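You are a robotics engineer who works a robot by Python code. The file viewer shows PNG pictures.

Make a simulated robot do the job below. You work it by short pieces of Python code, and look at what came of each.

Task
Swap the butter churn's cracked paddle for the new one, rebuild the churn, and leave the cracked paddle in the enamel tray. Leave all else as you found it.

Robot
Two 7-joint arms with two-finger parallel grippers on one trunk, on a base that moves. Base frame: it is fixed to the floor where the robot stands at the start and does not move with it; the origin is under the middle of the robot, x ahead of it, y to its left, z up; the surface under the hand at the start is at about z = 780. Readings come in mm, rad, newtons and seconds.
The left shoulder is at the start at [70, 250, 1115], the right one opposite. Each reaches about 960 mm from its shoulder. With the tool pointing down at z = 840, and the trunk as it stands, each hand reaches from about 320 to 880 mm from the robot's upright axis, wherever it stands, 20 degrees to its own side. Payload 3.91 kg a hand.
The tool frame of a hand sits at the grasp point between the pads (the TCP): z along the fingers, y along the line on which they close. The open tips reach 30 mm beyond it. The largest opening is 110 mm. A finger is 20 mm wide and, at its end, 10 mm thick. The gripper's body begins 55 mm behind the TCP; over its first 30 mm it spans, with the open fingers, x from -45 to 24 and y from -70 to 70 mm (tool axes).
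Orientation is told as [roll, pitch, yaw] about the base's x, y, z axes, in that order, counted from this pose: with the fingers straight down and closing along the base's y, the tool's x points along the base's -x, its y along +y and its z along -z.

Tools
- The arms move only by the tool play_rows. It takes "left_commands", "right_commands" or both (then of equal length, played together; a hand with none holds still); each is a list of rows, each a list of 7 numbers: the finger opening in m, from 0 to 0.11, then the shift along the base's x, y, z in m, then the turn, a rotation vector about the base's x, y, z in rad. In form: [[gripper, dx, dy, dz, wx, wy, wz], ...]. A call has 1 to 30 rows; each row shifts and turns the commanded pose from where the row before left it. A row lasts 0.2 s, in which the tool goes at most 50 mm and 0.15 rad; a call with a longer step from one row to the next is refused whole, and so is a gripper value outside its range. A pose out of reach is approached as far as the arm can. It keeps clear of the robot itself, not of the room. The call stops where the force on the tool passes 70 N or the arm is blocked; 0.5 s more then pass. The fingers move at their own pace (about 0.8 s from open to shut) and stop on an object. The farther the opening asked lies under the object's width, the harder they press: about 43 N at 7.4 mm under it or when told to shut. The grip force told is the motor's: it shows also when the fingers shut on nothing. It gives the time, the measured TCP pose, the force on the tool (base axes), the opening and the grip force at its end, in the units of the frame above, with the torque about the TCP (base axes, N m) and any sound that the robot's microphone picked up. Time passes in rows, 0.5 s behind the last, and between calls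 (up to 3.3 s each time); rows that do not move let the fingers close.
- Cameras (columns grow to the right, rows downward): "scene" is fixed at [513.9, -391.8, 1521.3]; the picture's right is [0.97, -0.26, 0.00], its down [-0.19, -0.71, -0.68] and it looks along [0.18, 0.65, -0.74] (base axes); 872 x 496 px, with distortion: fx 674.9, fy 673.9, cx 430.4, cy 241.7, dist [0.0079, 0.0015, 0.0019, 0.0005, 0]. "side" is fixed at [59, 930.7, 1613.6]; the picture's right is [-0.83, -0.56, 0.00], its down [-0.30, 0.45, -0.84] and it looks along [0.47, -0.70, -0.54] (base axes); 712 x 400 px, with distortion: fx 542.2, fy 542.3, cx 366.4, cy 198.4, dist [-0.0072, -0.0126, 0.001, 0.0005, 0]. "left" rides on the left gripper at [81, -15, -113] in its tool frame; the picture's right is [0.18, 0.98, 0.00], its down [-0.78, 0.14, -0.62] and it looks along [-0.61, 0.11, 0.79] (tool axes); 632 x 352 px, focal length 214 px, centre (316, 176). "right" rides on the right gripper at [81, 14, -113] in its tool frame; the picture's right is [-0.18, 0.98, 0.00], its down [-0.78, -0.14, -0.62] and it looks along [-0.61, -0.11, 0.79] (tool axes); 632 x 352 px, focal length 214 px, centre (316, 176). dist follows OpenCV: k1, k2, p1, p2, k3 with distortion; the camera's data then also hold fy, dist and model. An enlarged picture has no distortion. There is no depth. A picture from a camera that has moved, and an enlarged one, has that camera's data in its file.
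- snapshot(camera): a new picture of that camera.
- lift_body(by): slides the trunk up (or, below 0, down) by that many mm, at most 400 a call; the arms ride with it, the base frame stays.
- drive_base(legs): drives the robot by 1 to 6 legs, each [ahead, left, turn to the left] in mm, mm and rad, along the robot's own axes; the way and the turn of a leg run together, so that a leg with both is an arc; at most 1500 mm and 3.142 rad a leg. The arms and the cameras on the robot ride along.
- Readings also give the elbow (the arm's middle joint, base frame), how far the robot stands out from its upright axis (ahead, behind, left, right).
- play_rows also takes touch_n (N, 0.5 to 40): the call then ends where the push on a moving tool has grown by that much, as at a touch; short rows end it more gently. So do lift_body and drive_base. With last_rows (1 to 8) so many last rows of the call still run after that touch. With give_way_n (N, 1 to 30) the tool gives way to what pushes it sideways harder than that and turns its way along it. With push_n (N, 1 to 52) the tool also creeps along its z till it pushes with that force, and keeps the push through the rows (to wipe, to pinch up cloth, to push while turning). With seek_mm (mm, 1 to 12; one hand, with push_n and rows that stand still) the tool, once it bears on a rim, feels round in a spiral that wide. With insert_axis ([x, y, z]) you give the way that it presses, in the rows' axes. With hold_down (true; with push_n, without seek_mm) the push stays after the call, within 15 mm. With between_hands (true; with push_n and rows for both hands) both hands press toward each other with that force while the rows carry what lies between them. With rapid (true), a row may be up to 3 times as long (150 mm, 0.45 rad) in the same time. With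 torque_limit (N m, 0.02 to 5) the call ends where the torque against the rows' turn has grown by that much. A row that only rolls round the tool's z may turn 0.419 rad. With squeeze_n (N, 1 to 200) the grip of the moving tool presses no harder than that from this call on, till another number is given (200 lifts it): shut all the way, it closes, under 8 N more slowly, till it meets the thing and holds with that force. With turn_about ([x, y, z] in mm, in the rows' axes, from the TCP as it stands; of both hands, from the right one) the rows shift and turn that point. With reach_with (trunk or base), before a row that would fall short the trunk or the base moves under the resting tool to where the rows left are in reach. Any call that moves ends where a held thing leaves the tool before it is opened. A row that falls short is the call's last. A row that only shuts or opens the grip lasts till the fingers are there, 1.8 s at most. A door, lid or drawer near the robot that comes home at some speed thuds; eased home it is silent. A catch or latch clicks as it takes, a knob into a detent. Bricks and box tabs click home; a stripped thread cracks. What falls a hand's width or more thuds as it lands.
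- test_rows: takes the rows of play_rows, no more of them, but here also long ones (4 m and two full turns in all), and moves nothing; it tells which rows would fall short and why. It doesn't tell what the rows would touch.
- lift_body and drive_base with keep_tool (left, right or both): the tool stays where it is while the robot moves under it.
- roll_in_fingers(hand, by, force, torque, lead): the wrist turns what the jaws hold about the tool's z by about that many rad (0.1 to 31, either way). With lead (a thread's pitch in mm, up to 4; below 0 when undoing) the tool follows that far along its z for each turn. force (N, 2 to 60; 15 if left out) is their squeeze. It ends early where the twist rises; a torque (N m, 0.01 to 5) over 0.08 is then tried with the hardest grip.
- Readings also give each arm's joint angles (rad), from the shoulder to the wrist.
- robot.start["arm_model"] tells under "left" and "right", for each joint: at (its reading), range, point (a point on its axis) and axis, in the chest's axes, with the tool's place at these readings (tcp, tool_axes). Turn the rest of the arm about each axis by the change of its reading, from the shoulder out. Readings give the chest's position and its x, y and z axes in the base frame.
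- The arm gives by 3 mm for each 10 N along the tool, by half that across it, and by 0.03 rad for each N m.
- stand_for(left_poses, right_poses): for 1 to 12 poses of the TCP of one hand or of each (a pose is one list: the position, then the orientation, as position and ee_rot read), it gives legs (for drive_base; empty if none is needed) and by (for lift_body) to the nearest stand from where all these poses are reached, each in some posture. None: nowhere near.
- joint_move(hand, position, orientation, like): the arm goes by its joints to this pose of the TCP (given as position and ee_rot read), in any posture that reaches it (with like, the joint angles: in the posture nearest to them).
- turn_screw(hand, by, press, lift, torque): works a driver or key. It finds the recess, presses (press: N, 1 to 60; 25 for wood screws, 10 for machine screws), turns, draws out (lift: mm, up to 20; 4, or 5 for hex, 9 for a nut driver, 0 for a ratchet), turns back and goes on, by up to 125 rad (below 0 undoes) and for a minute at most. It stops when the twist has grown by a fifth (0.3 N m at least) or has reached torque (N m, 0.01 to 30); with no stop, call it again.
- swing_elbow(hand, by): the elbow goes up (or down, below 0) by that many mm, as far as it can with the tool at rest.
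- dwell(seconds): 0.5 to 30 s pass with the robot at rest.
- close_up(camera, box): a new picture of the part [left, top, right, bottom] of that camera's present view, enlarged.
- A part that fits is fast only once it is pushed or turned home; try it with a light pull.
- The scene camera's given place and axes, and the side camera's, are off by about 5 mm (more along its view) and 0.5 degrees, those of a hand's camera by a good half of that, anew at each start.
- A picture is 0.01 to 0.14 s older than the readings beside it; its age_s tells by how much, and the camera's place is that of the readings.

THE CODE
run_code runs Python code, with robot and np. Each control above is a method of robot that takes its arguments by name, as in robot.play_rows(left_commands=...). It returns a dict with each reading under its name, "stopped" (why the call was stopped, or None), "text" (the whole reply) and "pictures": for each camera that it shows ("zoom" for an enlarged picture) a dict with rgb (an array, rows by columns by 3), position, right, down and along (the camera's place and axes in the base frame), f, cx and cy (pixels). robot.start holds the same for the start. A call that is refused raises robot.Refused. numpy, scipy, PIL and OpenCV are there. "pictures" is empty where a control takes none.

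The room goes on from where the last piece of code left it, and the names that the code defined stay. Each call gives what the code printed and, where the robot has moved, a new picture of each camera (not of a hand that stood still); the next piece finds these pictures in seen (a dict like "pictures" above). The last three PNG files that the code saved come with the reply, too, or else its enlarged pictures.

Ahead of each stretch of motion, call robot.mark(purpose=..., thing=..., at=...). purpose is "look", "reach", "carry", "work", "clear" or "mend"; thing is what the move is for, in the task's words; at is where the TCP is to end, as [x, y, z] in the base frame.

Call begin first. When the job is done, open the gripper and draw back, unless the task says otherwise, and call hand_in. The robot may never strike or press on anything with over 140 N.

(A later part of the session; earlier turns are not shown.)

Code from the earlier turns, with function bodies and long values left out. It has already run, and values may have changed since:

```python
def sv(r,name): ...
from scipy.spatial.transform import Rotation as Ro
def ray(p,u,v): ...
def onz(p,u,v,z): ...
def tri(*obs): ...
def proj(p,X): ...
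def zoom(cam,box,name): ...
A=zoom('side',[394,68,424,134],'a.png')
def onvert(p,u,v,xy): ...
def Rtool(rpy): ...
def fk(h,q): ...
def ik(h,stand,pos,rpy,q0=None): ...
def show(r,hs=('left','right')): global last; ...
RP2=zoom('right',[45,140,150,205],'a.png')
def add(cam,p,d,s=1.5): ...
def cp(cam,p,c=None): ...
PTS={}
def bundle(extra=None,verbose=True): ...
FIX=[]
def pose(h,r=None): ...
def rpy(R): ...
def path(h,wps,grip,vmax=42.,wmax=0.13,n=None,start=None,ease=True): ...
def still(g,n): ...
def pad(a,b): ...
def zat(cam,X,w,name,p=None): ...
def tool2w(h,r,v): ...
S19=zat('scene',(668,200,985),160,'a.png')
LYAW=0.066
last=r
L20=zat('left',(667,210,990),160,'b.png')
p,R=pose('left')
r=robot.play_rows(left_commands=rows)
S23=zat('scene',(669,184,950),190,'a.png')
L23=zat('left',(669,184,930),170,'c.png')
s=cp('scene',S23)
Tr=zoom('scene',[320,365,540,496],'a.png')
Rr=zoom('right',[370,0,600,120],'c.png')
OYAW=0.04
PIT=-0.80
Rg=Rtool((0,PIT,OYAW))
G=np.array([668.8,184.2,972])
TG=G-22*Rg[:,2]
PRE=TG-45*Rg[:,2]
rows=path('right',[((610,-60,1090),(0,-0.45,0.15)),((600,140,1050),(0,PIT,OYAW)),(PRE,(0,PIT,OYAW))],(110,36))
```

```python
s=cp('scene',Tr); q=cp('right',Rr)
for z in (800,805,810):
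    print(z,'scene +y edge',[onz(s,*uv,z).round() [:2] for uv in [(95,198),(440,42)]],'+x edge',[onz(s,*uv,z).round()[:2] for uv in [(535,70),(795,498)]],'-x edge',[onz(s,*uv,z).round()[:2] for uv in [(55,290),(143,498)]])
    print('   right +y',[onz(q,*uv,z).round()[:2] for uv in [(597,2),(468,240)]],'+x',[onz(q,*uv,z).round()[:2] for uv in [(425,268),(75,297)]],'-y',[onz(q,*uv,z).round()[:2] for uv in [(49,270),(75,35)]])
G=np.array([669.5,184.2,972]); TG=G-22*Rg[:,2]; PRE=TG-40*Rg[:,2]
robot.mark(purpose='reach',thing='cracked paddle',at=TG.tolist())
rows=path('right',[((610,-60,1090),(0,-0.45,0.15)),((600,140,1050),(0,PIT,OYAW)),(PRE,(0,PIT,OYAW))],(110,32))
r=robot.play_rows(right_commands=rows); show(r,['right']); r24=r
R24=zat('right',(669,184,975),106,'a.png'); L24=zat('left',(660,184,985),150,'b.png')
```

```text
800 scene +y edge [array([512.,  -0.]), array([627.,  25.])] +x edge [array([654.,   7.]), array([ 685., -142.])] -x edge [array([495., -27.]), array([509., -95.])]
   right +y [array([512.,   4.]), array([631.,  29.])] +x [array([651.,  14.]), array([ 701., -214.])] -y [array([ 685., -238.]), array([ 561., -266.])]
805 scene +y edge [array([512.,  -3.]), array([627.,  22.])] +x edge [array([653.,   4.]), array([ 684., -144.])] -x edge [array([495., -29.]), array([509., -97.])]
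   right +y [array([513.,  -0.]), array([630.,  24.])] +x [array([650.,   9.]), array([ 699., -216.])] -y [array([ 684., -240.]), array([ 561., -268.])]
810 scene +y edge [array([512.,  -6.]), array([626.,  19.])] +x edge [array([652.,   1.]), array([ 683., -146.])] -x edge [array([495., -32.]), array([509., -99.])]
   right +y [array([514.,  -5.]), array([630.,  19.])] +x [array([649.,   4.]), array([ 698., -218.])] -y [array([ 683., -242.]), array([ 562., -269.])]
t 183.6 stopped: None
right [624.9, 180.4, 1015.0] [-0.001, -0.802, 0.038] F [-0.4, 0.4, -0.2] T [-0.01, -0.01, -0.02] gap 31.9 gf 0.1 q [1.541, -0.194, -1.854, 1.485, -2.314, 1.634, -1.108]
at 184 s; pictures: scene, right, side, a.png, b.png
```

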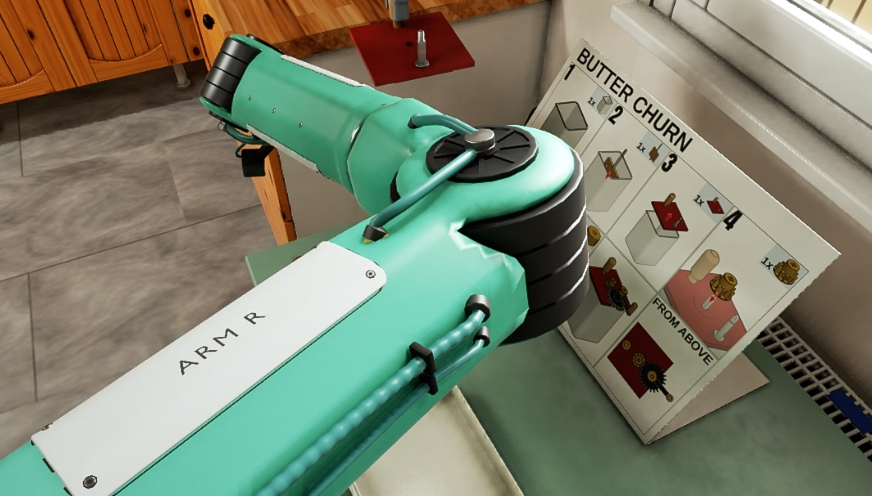

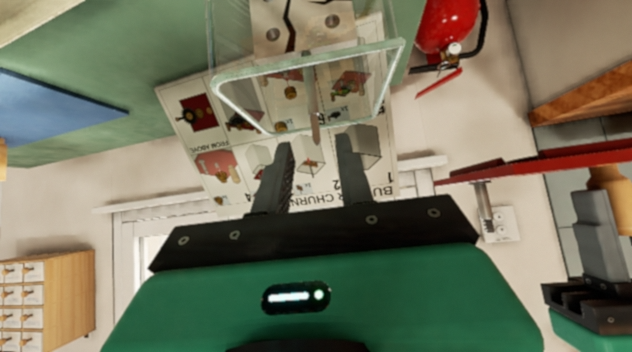

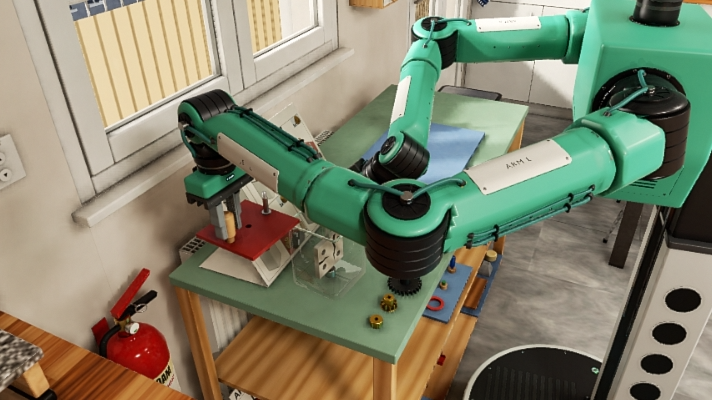

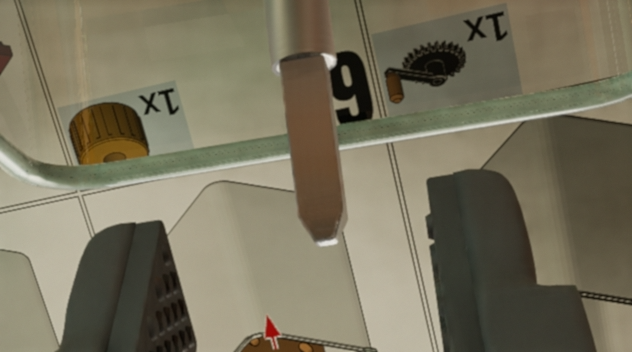

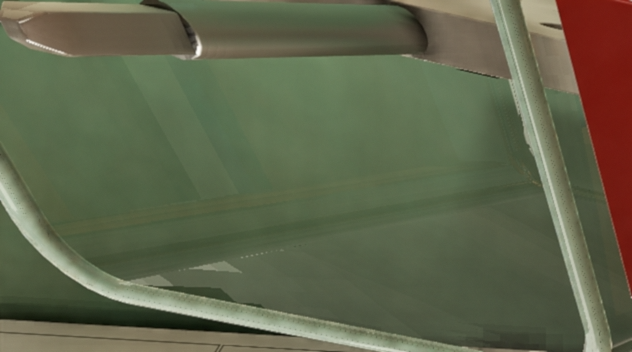

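```python
g2=r24['right_finger_gap']/2+0.6
FIX.append(('right',R24,tool2w('right',r24,(9.7,-g2,29.5)),np.array((161,221.)),5))
FIX.append(('right',R24,tool2w('right',r24,(9.7,g2,29.5)),np.array((427,179.)),5))
add('right',R24,dict(osh=(326,242),osho=(305,62)),2.5); add('scene',S23,dict(osh=(438,152),osho=(438,234)),1.5); add('left',L23,dict(osh=(4,28),osho=(160,24)),4)
bundle()
U1=zoom('right',[425,120,632,215],'a.png'); U2=zoom('right',[430,145,536,205],'b.png'); U3=zoom('right',[195,0,415,140],'c.png')
```

```text
scene [-1.3  2.3  1.5] [-0.25  0.16  0.03]
side [ 1.5 -3.3  4.5] [-0.4  -0.47  0.35]
left [1.8 0.4 3.5] [0.08 0.01 0.  ]
right [ 0.7 -1.6 -1. ] [ 0.04  0.4  -0.27]
c1 [732.8 253.6 958.1] +- [0.6 0.8 0.9]
c2 [600.6 247.8 957.6] +- [0.5 0.6 0.9]
c3 [739.7 121.6 957.5] +- [0.5 0.5 0.8]
c4 [606.5 114.9 957.2] +- [0.4 0.4 0.7]
crank [ 675.3   67.1 1029.5] +- [0.5 0.6 0.7]
lidknob [ 667.3  234.  1017.8] +- [0.5 0.6 0.7]
nb1 [ 916.7 -550.5  894.4] +- [2.5 3.6 2.5]
nb2 [ 904.8 -550.   895.8] +- [2.5 3.6 2.5]
nb3 [ 933.4 -645.3  893.9] +- [2.3 2.4 2.2]
nb4 [ 921.4 -646.1  894.8] +- [1.9 2.3 1.9]
nb5 [ 902.3 -547.9  813.7] +- [2.7 3.7 3. ]
ntop [ 922.9 -603.7  979.5] +- [4.  5.6 3.3]
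nut [ 671.9  133.  1010. ] +- [0.3 0.3 0.5]
osh [669.9 183.7 985.1] +- [0.5 0.4 0.4]
osho [670.1 184.1 956.4] +- [0.5 0.5 0.6]
pin [669.8 184.7 983.7] +- [0.3 0.4 0.6]
rms 0.76 [('right', 'c4', array([2.8, 0.5])), ('left', 'pin', array([0.4, 2.4]))] [array([-0.4,  1.8]), array([-1.1, -1.2]), array([-1.1, -2.2]), array([-1.5, -1.7]), array([-1.3, -1.1]), array([ 0.8, -0.1]), array([0.6, 1.1]), array([-0.1, -0.7]), array([0.6, 1.3]), array([-0.6,  1.1]), array([-0.2,  0.7]), array([-1.1,  0.9])]
at 184 s; pictures: a.png, b.png, c.png
```

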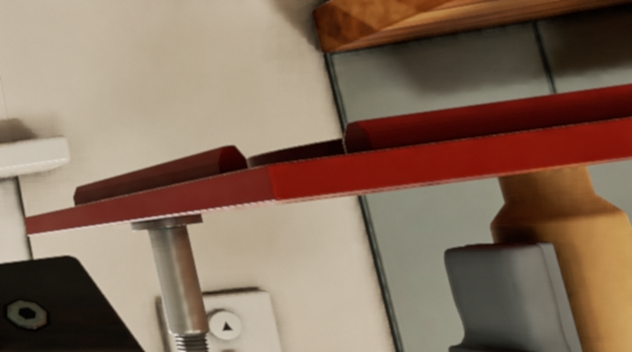

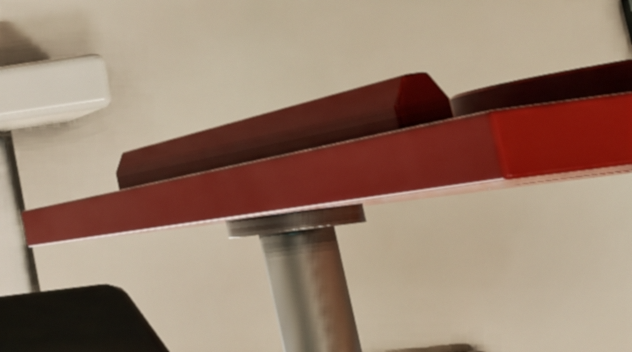

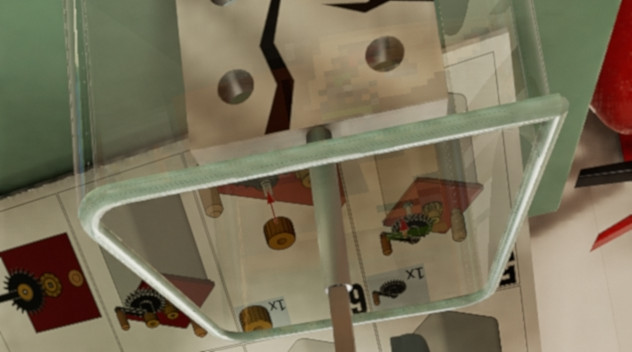

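```python
G=np.array([669.8,184.0,972]); TG=G-22*Rg[:,2]
rows=path('right',[(TG+[0,0.8,0],(0,PIT,OYAW))],(32,20),vmax=14)+still(0,1)
r=robot.play_rows(right_commands=rows); show(r,['right']); rOldGrab=r
R25=zat('right',(669,184,972),106,'a.png')
robot.mark(purpose='carry',thing='cracked paddle',at=[612,-215,813])
rows=[[0,0,0,0.002,0,0,0]]*2+[[0,0,0,0.004,0,0,0]]*5
r=robot.play_rows(right_commands=rows,touch_n=7); show(r,['right'])
D26=zat('side',(668,184,830),119,'b.png')
```

```text
t 185.3 stopped: None
right [653.0, 184.0, 988.0] [-0.008, -0.799, 0.044] F [-0.2, -0.4, 1.3] T [-0.2, 0.04, -0.03] gap 6.1 gf 43.0 q [1.508, -0.19, -1.895, 1.398, -2.34, 1.552, -1.147]
t 187.1 stopped: None
right [653.3, 184.9, 1011.1] [0.0, -0.798, 0.042] F [0.1, -0.2, -2.1] T [0.03, 0.05, 0.0] gap 6.0 gf 43.6 q [1.545, -0.182, -1.866, 1.422, -2.314, 1.571, -1.157]
at 187 s; pictures: scene, right, side, a.png, b.png
```

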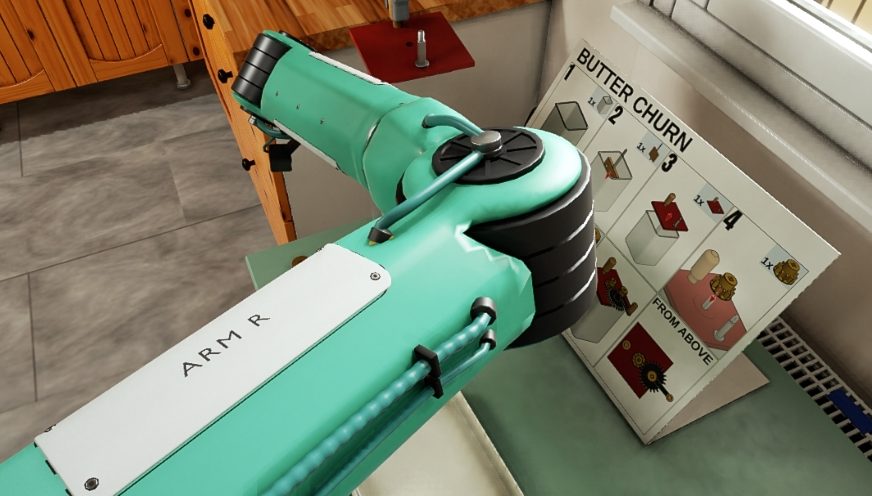

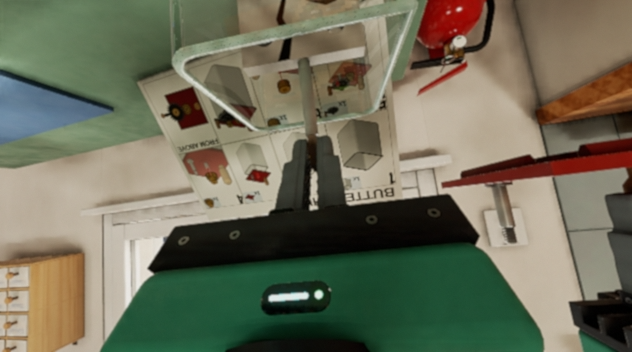

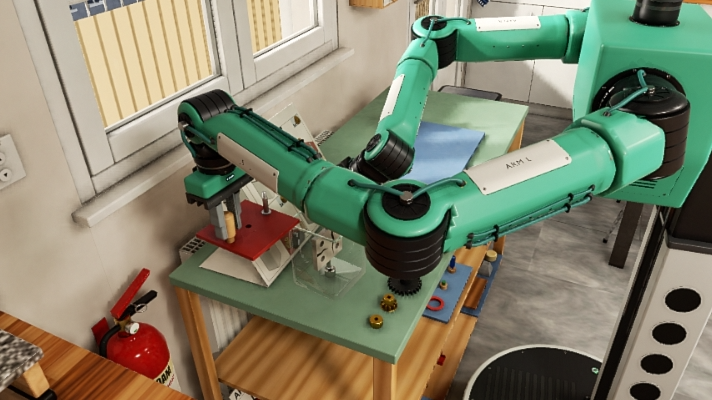

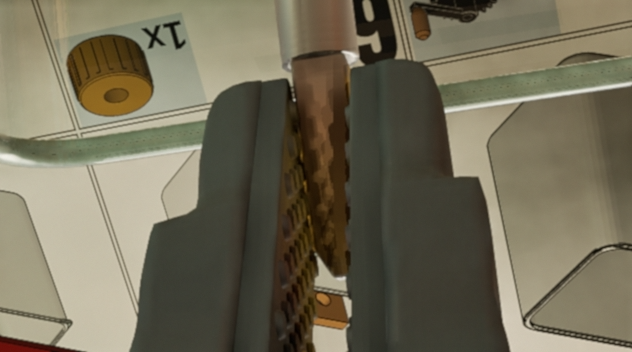

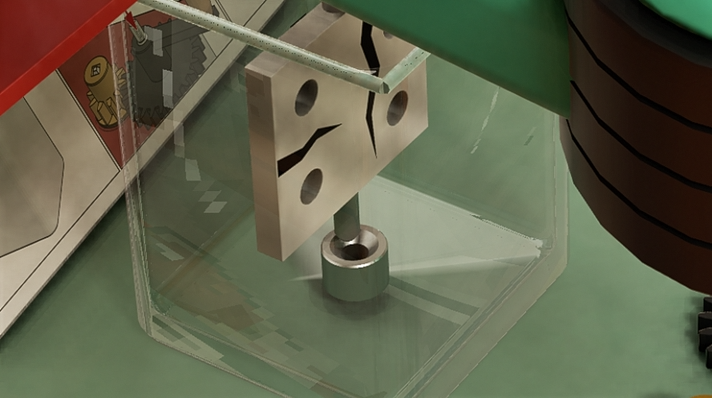

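```python
p,R=pose('right')
pg,Rgr=pose('right',rOldGrab)
pw=[(670,184,787)]+[(670+dx,184+dy,z) for dx in (-6,6) for dy in (-46,46) for z in (811,895)]
PADT=np.array([Rgr.T@(np.array(x)-pg) for x in pw])
Rl=Rtool((0,0.715,-1.356)); GL=np.array([613,-203,815.]); TL=GL-22*Rl[:,2]
top=p+[0,0,165]
wps=[(p+[0,0,110],None),(top+[-2,-8,0],None),((640,40,1170),(0,-0.55,-0.2)),((622,-150,1040),(0,0.2,-0.9)),(TL+[0,0,70],(0,0.66,-1.33)),(TL,(0,0.715,-1.356))]
rows=path('right',wps,0,vmax=38,wmax=0.12)
def trace(h,rows,pts):
    p,R=pose(h)
    for w in rows:
        p=p+np.array(w[1:4])*1000; R=Ro.from_rotvec(w[4:7]).as_matrix()@R
        X=p+pts@R.T
        print(p.round(),'tip',X[0].round(),'minz',X[:,2].min().round(),'y',X[:,1].min().round(),X[:,1].max().round(),'x',X[:,0].min().round(),X[:,0].max().round())
trace('right',rows,PADT); print(len(rows),robot.test_rows(right_commands=rows)['text'])
```

```text
[ 653.  185. 1024.] tip [670. 186. 823.] minz 823.0 y 139.0 232.0 x 664.0 676.0
[ 653.  185. 1052.] tip [670. 186. 851.] minz 851.0 y 139.0 232.0 x 664.0 676.0
[ 653.  185. 1089.] tip [670. 186. 888.] minz 888.0 y 139.0 232.0 x 664.0 676.0
[ 653.  185. 1126.] tip [670. 186. 925.] minz 925.0 y 139.0 232.0 x 664.0 676.0
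[ 652.  180. 1170.] tip [669. 181. 969.] minz 969.0 y 135.0 227.0 x 663.0 675.0
[ 650.  166. 1176.] tip [659. 167. 974.] minz 974.0 y 120.0 213.0 x 652.0 671.0
[ 647.  129. 1175.] tip [642. 131. 973.] minz 973.0 y 83.0 177.0 x 634.0 664.0
[ 643.   83. 1173.] tip [626.  87. 972.] minz 972.0 y 37.0 133.0 x 616.0 657.0
[ 640.   43. 1170.] tip [609.  50. 971.] minz 971.0 y -2.0 95.0 x 599.0 651.0
[ 638.   16. 1166.] tip [593.  33. 970.] minz 970.0 y -24.0 76.0 x 581.0 645.0
[ 635.  -11. 1157.] tip [578.  20. 966.] minz 966.0 y -44.0 60.0 x 564.0 639.0
[ 633.  -35. 1146.] tip [565.   9. 961.] minz 961.0 y -62.0 46.0 x 549.0 634.0
[ 631.  -59. 1131.] tip [553.  -1. 954.] minz 954.0 y -77.0 33.0 x 535.0 630.0
[ 629.  -80. 1114.] tip [543.  -8. 946.] minz 946.0 y -91.0 22.0 x 523.0 626.0
[ 627. -101. 1095.] tip [535. -14. 938.] minz 938.0 y -102.0 12.0 x 513.0 623.0
[ 625. -119. 1076.] tip [528. -19. 930.] minz 930.0 y -112.0 3.0 x 506.0 620.0
[ 623. -137. 1056.] tip [525. -22. 922.] minz 922.0 y -121.0 -4.0 x 500.0 618.0
[ 622. -153. 1037.] tip [524. -24. 916.] minz 916.0 y -127.0 -11.0 x 497.0 618.0
[ 620. -169. 1015.] tip [529. -25. 909.] minz 909.0 y -133.0 -16.0 x 500.0 620.0
[ 619. -186.  992.] tip [535. -27. 900.] minz 900.0 y -139.0 -23.0 x 504.0 624.0
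[ 617. -201.  966.] tip [544. -29. 890.] minz 890.0 y -143.0 -29.0 x 510.0 627.0
[ 617. -212.  938.] tip [554. -29. 879.] minz 877.0 y -145.0 -29.0 x 518.0 632.0
[ 616. -217.  908.] tip [567. -26. 865.] minz 861.0 y -142.0 -26.0 x 528.0 638.0
[ 616. -217.  874.] tip [571. -24. 840.] minz 834.0 y -139.0 -24.0 x 532.0 640.0
[ 616. -217.  846.] tip [573. -22. 815.] minz 809.0 y -138.0 -22.0 x 533.0 641.0
[ 616. -217.  832.] tip [574. -22. 803.] minz 797.0 y -137.0 -22.0 x 534.0 641.0
26 every row is in reach
at 187 s; pictures: scene, side
```

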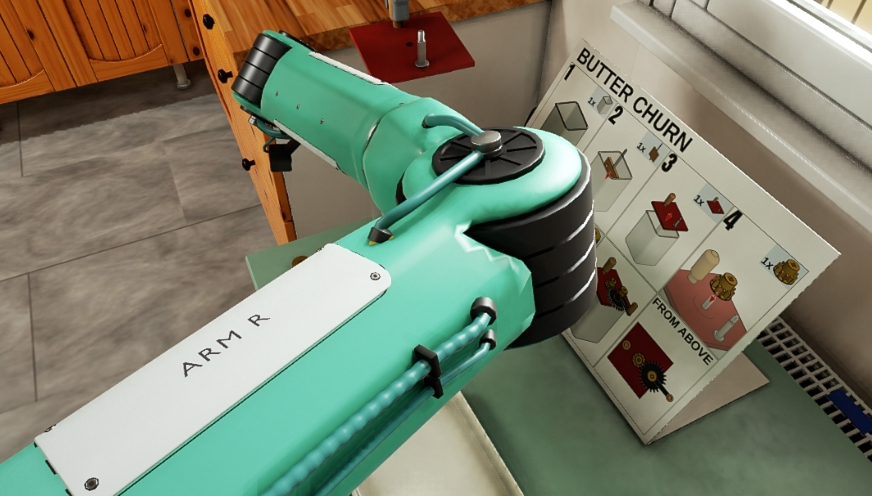

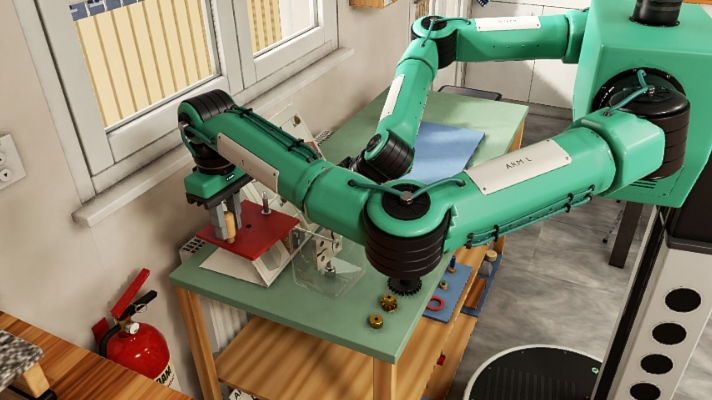

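```python
rows=[[0,0,0,d/1000,0,0,0] for d in (10,20,26,28,28,28,22)]
st=(p+[0,0,162],R)
GL=np.array([614,-206,826.]); TL=GL-22*Rl[:,2]
wps=[(p+[-1,-25,170],None),((640,40,1170),(0,-0.55,-0.2)),((622,-150,1040),(0,0.2,-0.9)),(TL+[0,0,60],(0,0.66,-1.33)),(TL,(0,0.715,-1.356))]
rows+=path('right',wps,0,vmax=40,wmax=0.125,start=st); print(len(rows))
r=robot.play_rows(right_commands=rows); show(r,['right'])
S27=zat('scene',(669,184,830),145,'a.png'); D27=zat('side',(668,184,830),119,'b.png'); R27=zoom('right',[200,0,430,200],'c.png')
```

```text
28
t 193.2 stopped: None
right [618.2, -221.1, 841.6] [-0.003, 0.707, -1.363] F [0.5, 0.3, -1.8] T [-0.23, -0.03, 0.03] gap 6.0 gf 42.6 q [0.953, 1.108, -1.607, 1.948, -1.463, 0.595, -0.944]
at 193 s; pictures: scene, right, side, a.png, b.png, c.png
```

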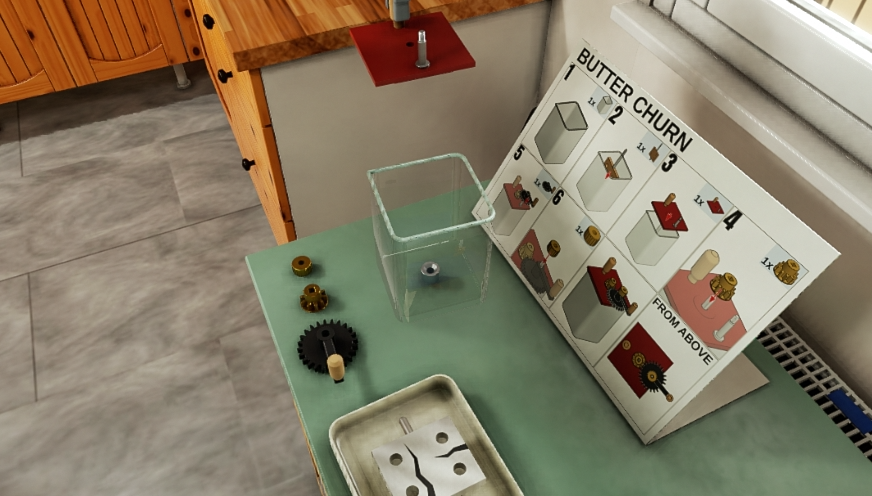

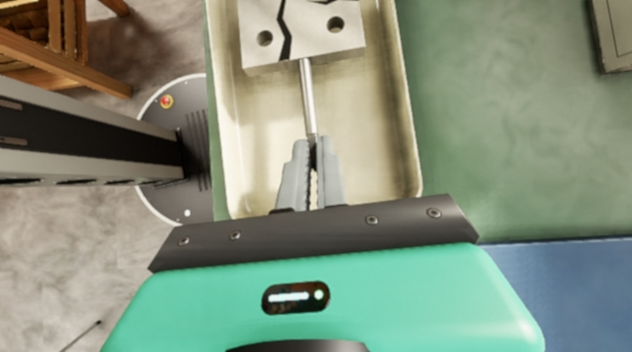

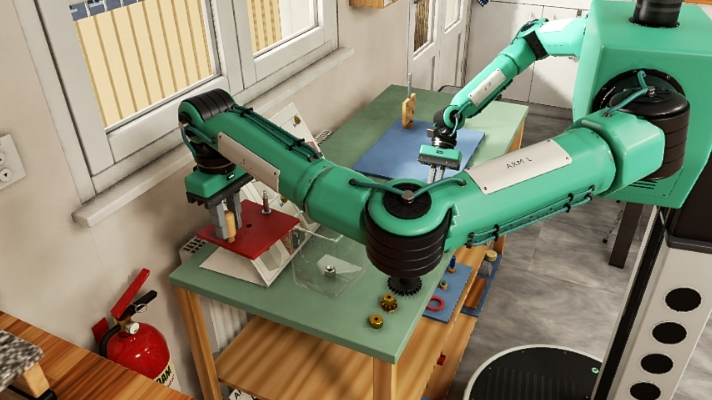

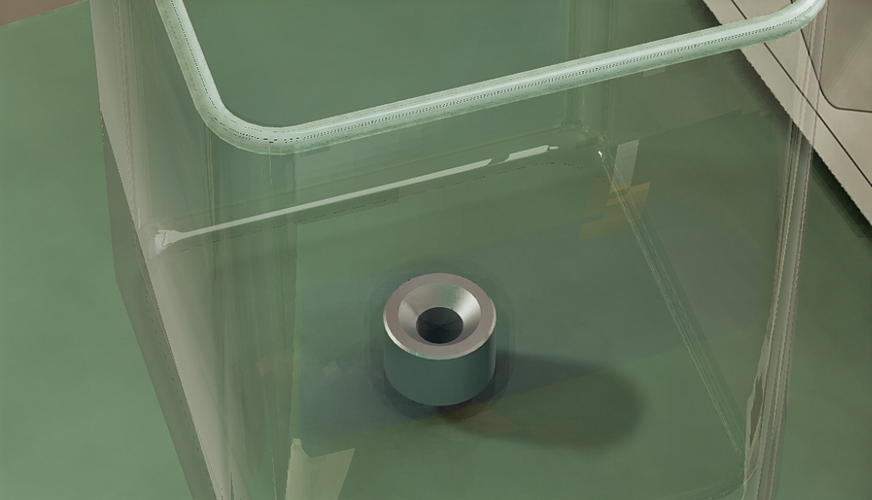

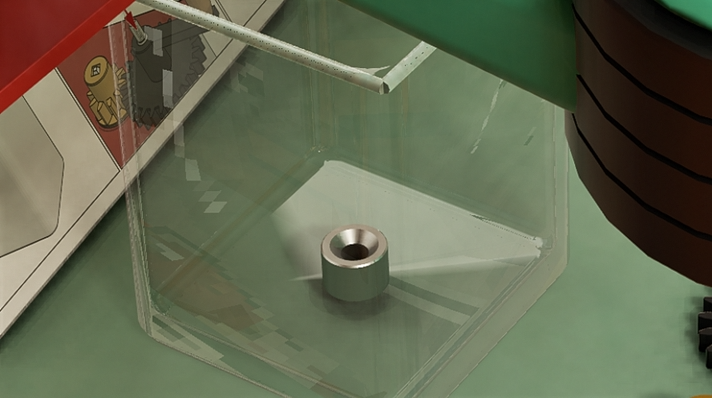

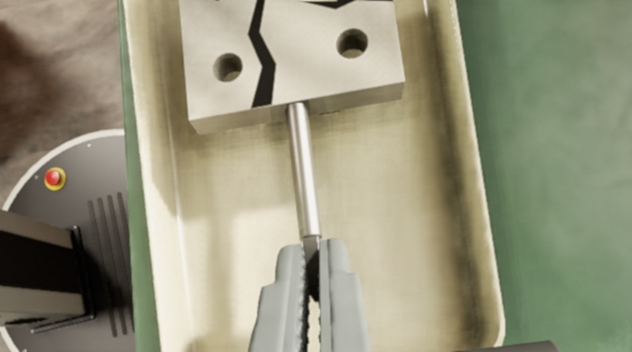

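```python
cup,e=tri((cp('scene',S27),439.5,313),(cp('side',D27),354,243)); print('cup',cup,e)
rows=[[0,0,0,-0.005,0,0,0]]*4+[[0,0,0,-0.002,0,0,0]]*8
r=robot.play_rows(right_commands=rows,touch_n=2.5); show(r,['right'])
S28=zoom('scene',[320,380,540,496],'a.png'); R28=zoom('right',[200,0,430,200],'b.png')
```

```text
cup [670.  184.3 807.5] [0.1, 0.1]
t 195.7 stopped: stopped in row 10 (right hand): the force on the tool changed by as much as was asked; the commanded pose now lies on the row's line, as far along as the tool got
right [616.3, -222.6, 815.1] [0.007, 0.724, -1.356] F [0.2, 0.7, -0.1] T [-0.07, -0.02, 0.02] gap 6.0 gf 42.8 q [0.895, 1.082, -1.602, 1.89, -1.426, 0.552, -1.031]
at 196 s; pictures: scene, right, side, a.png, b.png
```

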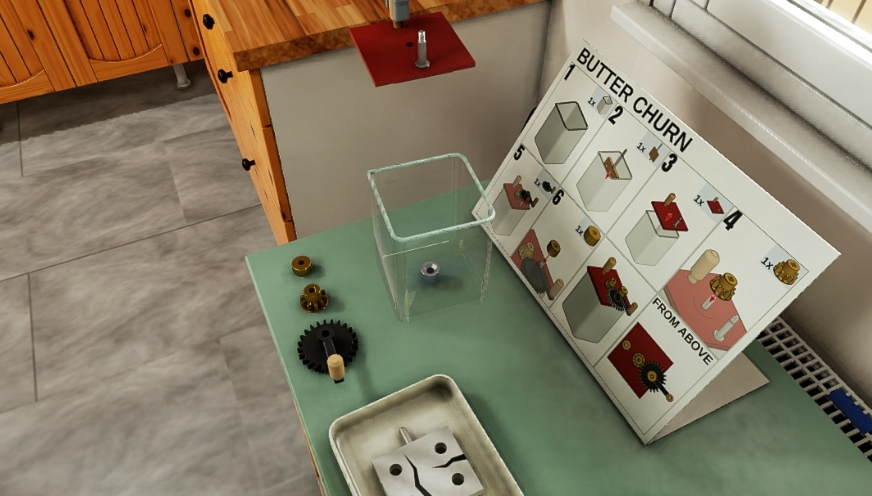

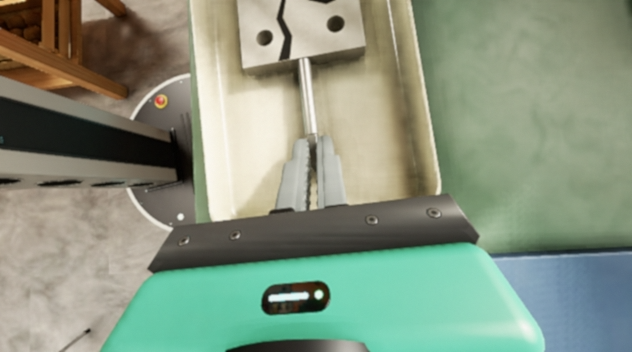

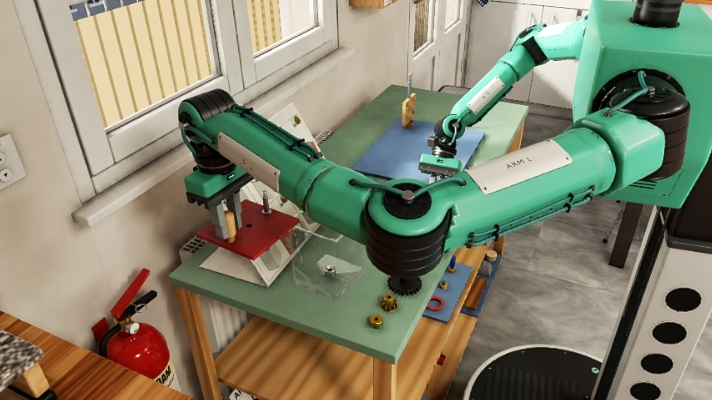

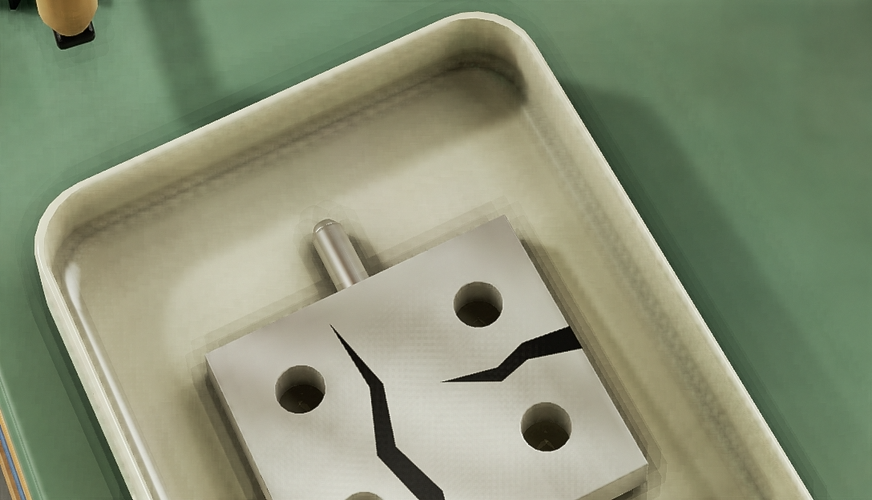

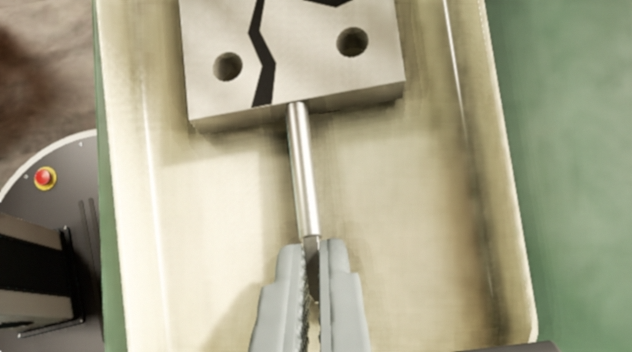

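```python
stand=(127.8,-150,0.3006,1266)
q0=last['right_joint angles']
for th in (0,0.25,0.35,0.45,0.6):
    Rn=Rtool((0,-th,0.173)); Rj=Rtool((0,-th,0.05))
    print(th,ik('right',stand,np.array([921,-602,972])-18*Rn[:,2],(0,-th,0.173),[1.374,1.354,-1.302,2.192,-1.562,1.656,-2.309]),ik('right',stand,np.array([670,184,972])-18*Rj[:,2],(0,-th,0.05),[1.5,-0.19,-1.8,1.3,-2.1,1.55,-1.3]))
for th in (0.35,0.45):
    Rn=Rtool((0,-th,0.173)); Gn=np.array([921,-602,972.]); Tn=Gn-18*Rn[:,2]
    p,R=pose('right')
    rows=path('right',[(p+[0,-15,60],None),((720,-400,1020),(0,0.15,-0.6)),(Tn-70*Rn[:,2],(0,-th,0.173)),(Tn,None)],30)
    print(th,len(rows),robot.test_rows(right_commands=rows)['text'])
```

```text
0 (array([ 1.46,  1.14, -1.65,  1.09, -1.57,  1.38, -3.  ]), 26.6, array([ 546., -655., 1245.])) (array([ 1.46, -0.15, -1.65,  1.02, -1.63,  1.46, -1.72]), 0.0, array([ 615., -180., 1222.]))
0.25 (array([ 1.48,  1.25, -1.71,  1.23, -1.57,  1.1 , -3.  ]), 8.3, array([ 513., -685., 1251.])) (array([ 1.49, -0.13, -1.73,  1.18, -1.84,  1.41, -1.53]), 0.0, array([ 619., -184., 1235.]))
0.35 (array([ 1.49,  1.3 , -1.74,  1.29, -1.57,  0.99, -3.  ]), 2.0, array([ 499., -695., 1253.])) (array([ 1.51, -0.14, -1.76,  1.23, -1.92,  1.41, -1.45]), 0.0, array([ 618., -183., 1239.]))
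0.45 (array([ 1.18,  1.34, -1.36,  1.35, -1.69,  0.94, -2.98]), 0.0, array([ 479., -707., 1228.])) (array([ 1.52, -0.15, -1.8 ,  1.28, -2.01,  1.41, -1.37]), 0.0, array([ 617., -180., 1242.]))
0.6 (array([ 1.14,  1.4 , -1.38,  1.43, -1.74,  0.74, -2.92]), 0.0, array([ 459., -719., 1233.])) (array([ 1.53, -0.17, -1.86,  1.33, -2.14,  1.44, -1.27]), 0.0, array([ 613., -173., 1245.]))
0.35 20 every row is in reach
0.45 20 every row is in reach
at 196 s; pictures: scene, side
```

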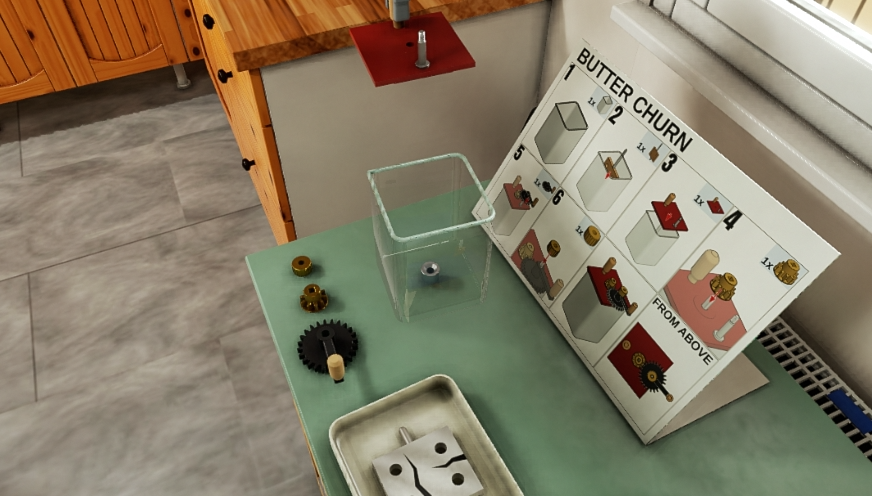

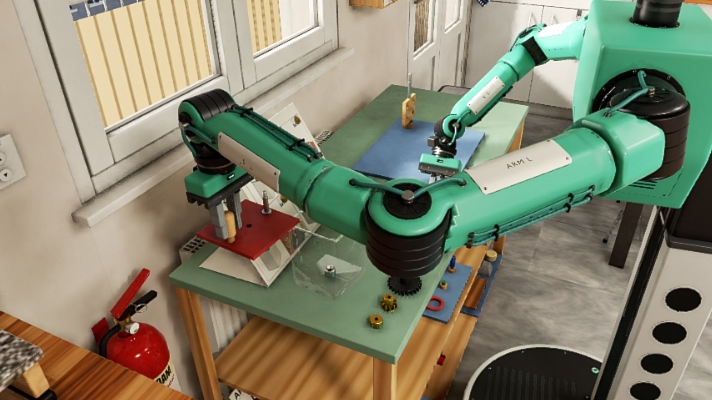

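```python
robot.mark(purpose='clear',thing='cracked paddle',at=[616,-238,875])
r=robot.play_rows(right_commands=still(26,1)); last=r
TH=0.38; NYAW=0.173
Rn=Rtool((0,-TH,NYAW)); Gn=np.array([921,-602,972.]); Tn=Gn-18*Rn[:,2]
p,R=pose('right')
robot.mark(purpose='reach',thing='new paddle',at=Tn.tolist())
rows=path('right',[(p+[2,-15,55],None),((720,-400,1010),(0,0.15,-0.6)),(Tn-62*Rn[:,2],(0,-TH,NYAW))],(26,34))
r=robot.play_rows(right_commands=rows); show(r,['right']); r29=r
R29=zat('right',(921,-602,965),106,'a.png'); R29b=zat('right',(921,-600,880),200,'b.png'); D29=zat('side',(921,-600,920),150,'c.png')
```

```text
t 201.7 stopped: None
right [891.9, -606.6, 1047.0] [-0.003, -0.38, 0.177] F [1.4, -1.0, -0.7] T [0.02, -0.01, 0.02] gap 34.6 gf 0.1 q [1.354, 1.405, -1.419, 1.431, -1.66, 1.124, -2.976]
at 202 s; pictures: scene, right, side, a.png, b.png, c.png
```

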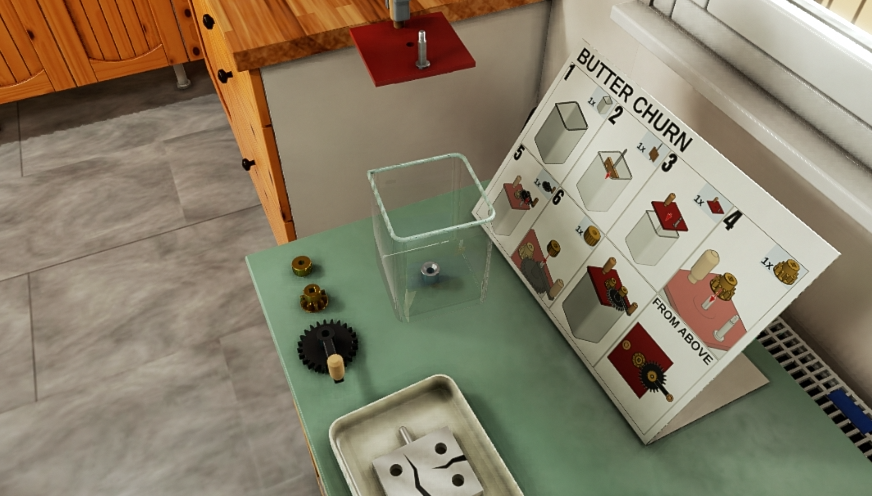

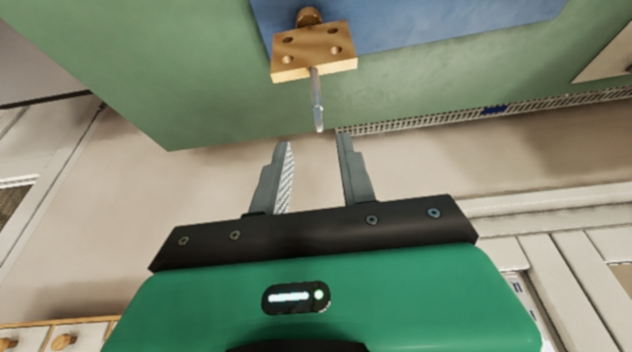

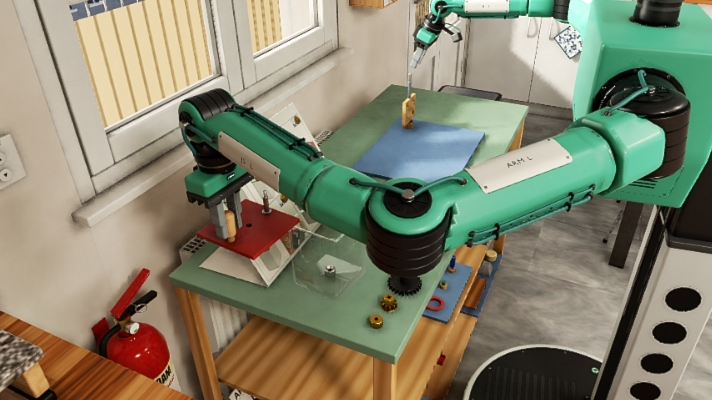

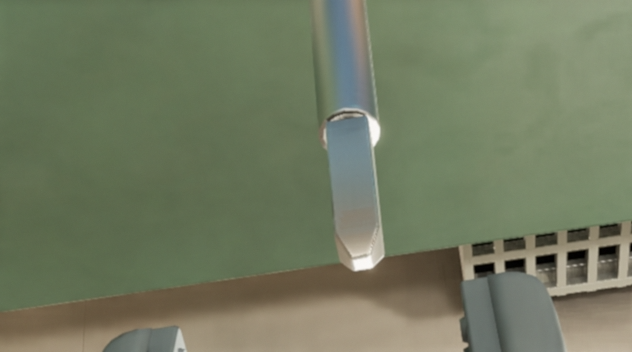

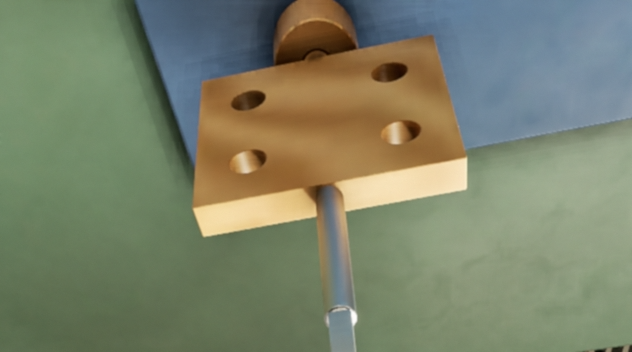

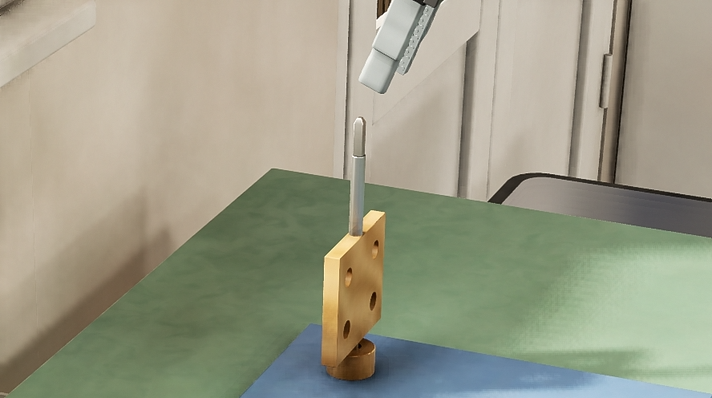

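```python
add('right',R29,dict(ntop=(362,262),nsh=(350,131)),2.0)
add('right',R29b,dict(nb2=(466,157),nb1=(467,188),nb4=(193,208),nb3=(203,236),nb5=(433,35),nb6=(202,82)),1.5)
add('right',RP2,dict(nb6=(345,79),nsh=(189,281)),2.5); add('side',A,dict(nsh=(360,81),nb6=(388,288)),1.5)
add('scene',S27,dict(cup=(439.5,313)),1.5); add('side',D27,dict(cup=(354,243)),1.5)
g2=r29['right_finger_gap']/2+0.6
FIX.append(('side',D29,tool2w('right',r29,(0,g2+9,29.5)),np.array((371,87.)),1.5))
FIX.append(('right',R29,tool2w('right',r29,(9.7,-g2,29.5)),np.array((179,326.)),5))
FIX.append(('right',R29,tool2w('right',r29,(9.7,g2,29.5)),np.array((462,281.)),5))
bundle()
a=(PTS['nb1']+PTS['nb2'])/2; b=(PTS['nb3']+PTS['nb4'])/2
print('blade',np.linalg.norm(a-b),np.arctan2(b[0]-a[0],a[1]-b[1]),(a+b)/2, (a-b)[2])
print('bottom',(PTS['nb5']+PTS['nb6'])/2)
```

```text
scene [-1.9  1.2  1. ] [-0.34  0.22  0.  ]
side [ 1.5 -0.8 -2. ] [-0.26 -0.44  0.32]
left [2.3 0.3 3.2] [-0.   -0.14 -0.02]
right [ 0.3 -1.2 -2.1] [-0.    0.33 -0.37]
c1 [733.2 253.6 957.9] +- [0.6 0.7 0.9]
c2 [600.7 247.8 957.2] +- [0.5 0.6 0.8]
c3 [739.8 121.3 957.7] +- [0.5 0.5 0.8]
c4 [606.6 114.6 957.4] +- [0.4 0.4 0.7]
crank [ 675.2   66.4 1030.4] +- [0.5 0.6 0.6]
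cup [670.2 184.  807. ] +- [0.7 0.8 1.2]
lidknob [ 667.5  234.  1017.7] +- [0.5 0.6 0.7]
nb1 [ 914.6 -548.5  899.1] +- [0.8 0.6 1. ]
nb2 [ 904.  -550.6  898.7] +- [0.8 0.6 1. ]
nb3 [ 931.4 -643.7  898.6] +- [1.1 0.7 1.2]
nb4 [ 920.1 -645.4  898.7] +- [1.  0.7 1.1]
nb5 [ 903.2 -550.7  815.5] +- [0.8 0.6 1.2]
nb6 [ 919.9 -645.3  814.5] +- [1.  0.8 1.4]
nsh [ 917.6 -596.9  958.9] +- [0.9 0.4 0.9]
ntop [ 917.9 -597.   987. ] +- [0.9 0.4 0.9]
nut [ 672.   132.9 1010.2] +- [0.3 0.3 0.5]
osh [669.9 183.1 985.4] +- [0.5 0.4 0.4]
osho [670.  183.4 956.6] +- [0.5 0.4 0.5]
pin [669.9 184.5 983.7] +- [0.3 0.4 0.6]
rms 0.79 [('side', 'c3', array([2.4, 0.2])), ('right', 'c4', array([2.6, 0.5])), ('left', 'pin', array([0.4, 2.7])), ('left', 'osho', array([-2.3, -0.1]))] [array([-0.5,  1.9]), array([-1.2, -1. ]), array([-1.1, -2.3]), array([-1.7, -2. ]), array([-1.4, -1.3]), array([ 0.6, -0.1]), array([0.3, 1.2]), array([-0.2, -0.6]), array([0.4, 1.1]), array([-0.8,  0.9]), array([1.1, 0.1]), array([-0.2,  0.4]), array([ 0.7, -1.4]), array([-1.9,  0.4]), array([-2. ,  0.5])]
blade 96.37468832078014 0.17109596512987285 [ 917.52043894 -597.03854311  898.77324251] 0.2327698408823835
bottom [ 911.55634483 -597.9921667   814.98151849]
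at 202 s; pictures: none, as the robot has not moved
```

```python
NYAW=0.171; Rn=Rtool((0,-TH,NYAW)); Gn=np.array([917.8,-597.0,975.5]); Tn=Gn-18*Rn[:,2]; print(Tn)
rows=path('right',[(Tn-25*Rn[:,2],(0,-TH,NYAW)),(Tn,None)],(34,22),vmax=14)
r=robot.play_rows(right_commands=rows); show(r,['right'])
R30=zat('right',Gn,106,'a.png')
p,R=pose('right'); print('G in tool',R.T@(Gn-p))
```

```text
[ 911.22080869 -598.13613729  992.21596344]
t 203.7 stopped: None
right [911.2, -596.9, 991.8] [-0.005, -0.382, 0.177] F [-0.3, -0.8, 0.2] T [0.03, 0.0, 0.0] gap 22.3 gf 0.1 q [1.274, 1.332, -1.443, 1.344, -1.665, 1.016, -2.985]
G in tool [ 0.06400995 -1.17282985 17.54652025]
at 204 s; pictures: scene, right, side, a.png
```

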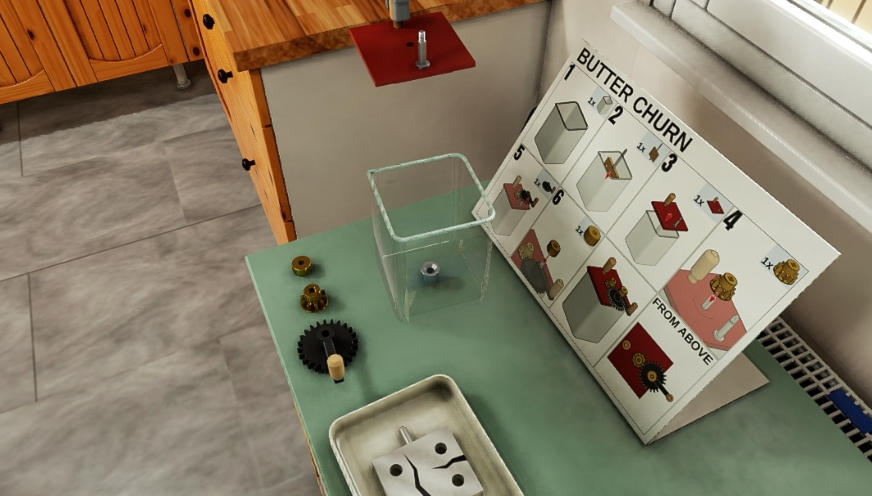

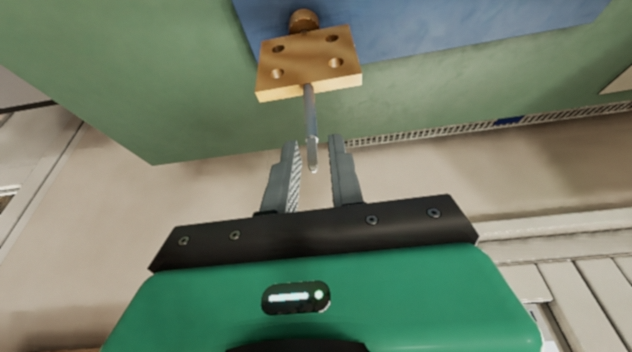

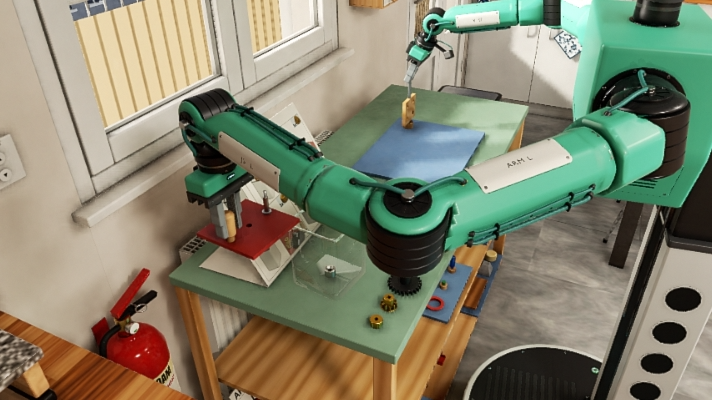

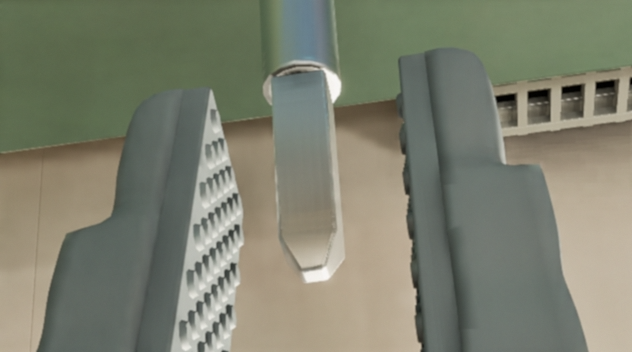

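```python
r=robot.play_rows(right_commands=[[0.014,0.0001,-0.0007,0,0,0,0]]+still(0,1)); show(r,['right']); rNewGrab=r
robot.mark(purpose='carry',thing='new paddle',at=[663,184,990])
rows=[[0,0,0,0.002,0,0,0]]*2+[[0,0,0,0.004,0,0,0]]*6
r=robot.play_rows(right_commands=rows,touch_n=7); show(r,['right']); r31=r
R31=zat('right',(918,-597,880),200,'a.png'); D31=zat('side',(918,-597,910),140,'b.png')
```

```text
t 204.9 stopped: None
right [911.6, -596.1, 993.1] [-0.003, -0.38, 0.177] F [0.3, -0.3, 1.4] T [0.05, -0.04, 0.05] gap 6.3 gf 42.7 q [1.274, 1.33, -1.442, 1.34, -1.665, 1.019, -2.986]
t 206.9 stopped: None
right [911.8, -597.5, 1020.5] [-0.002, -0.377, 0.177] F [-0.1, 0.2, -1.6] T [-0.01, 0.03, -0.01] gap 6.3 gf 43.0 q [1.309, 1.342, -1.415, 1.354, -1.667, 1.082, -2.988]
at 207 s; pictures: scene, right, side, a.png, b.png
```

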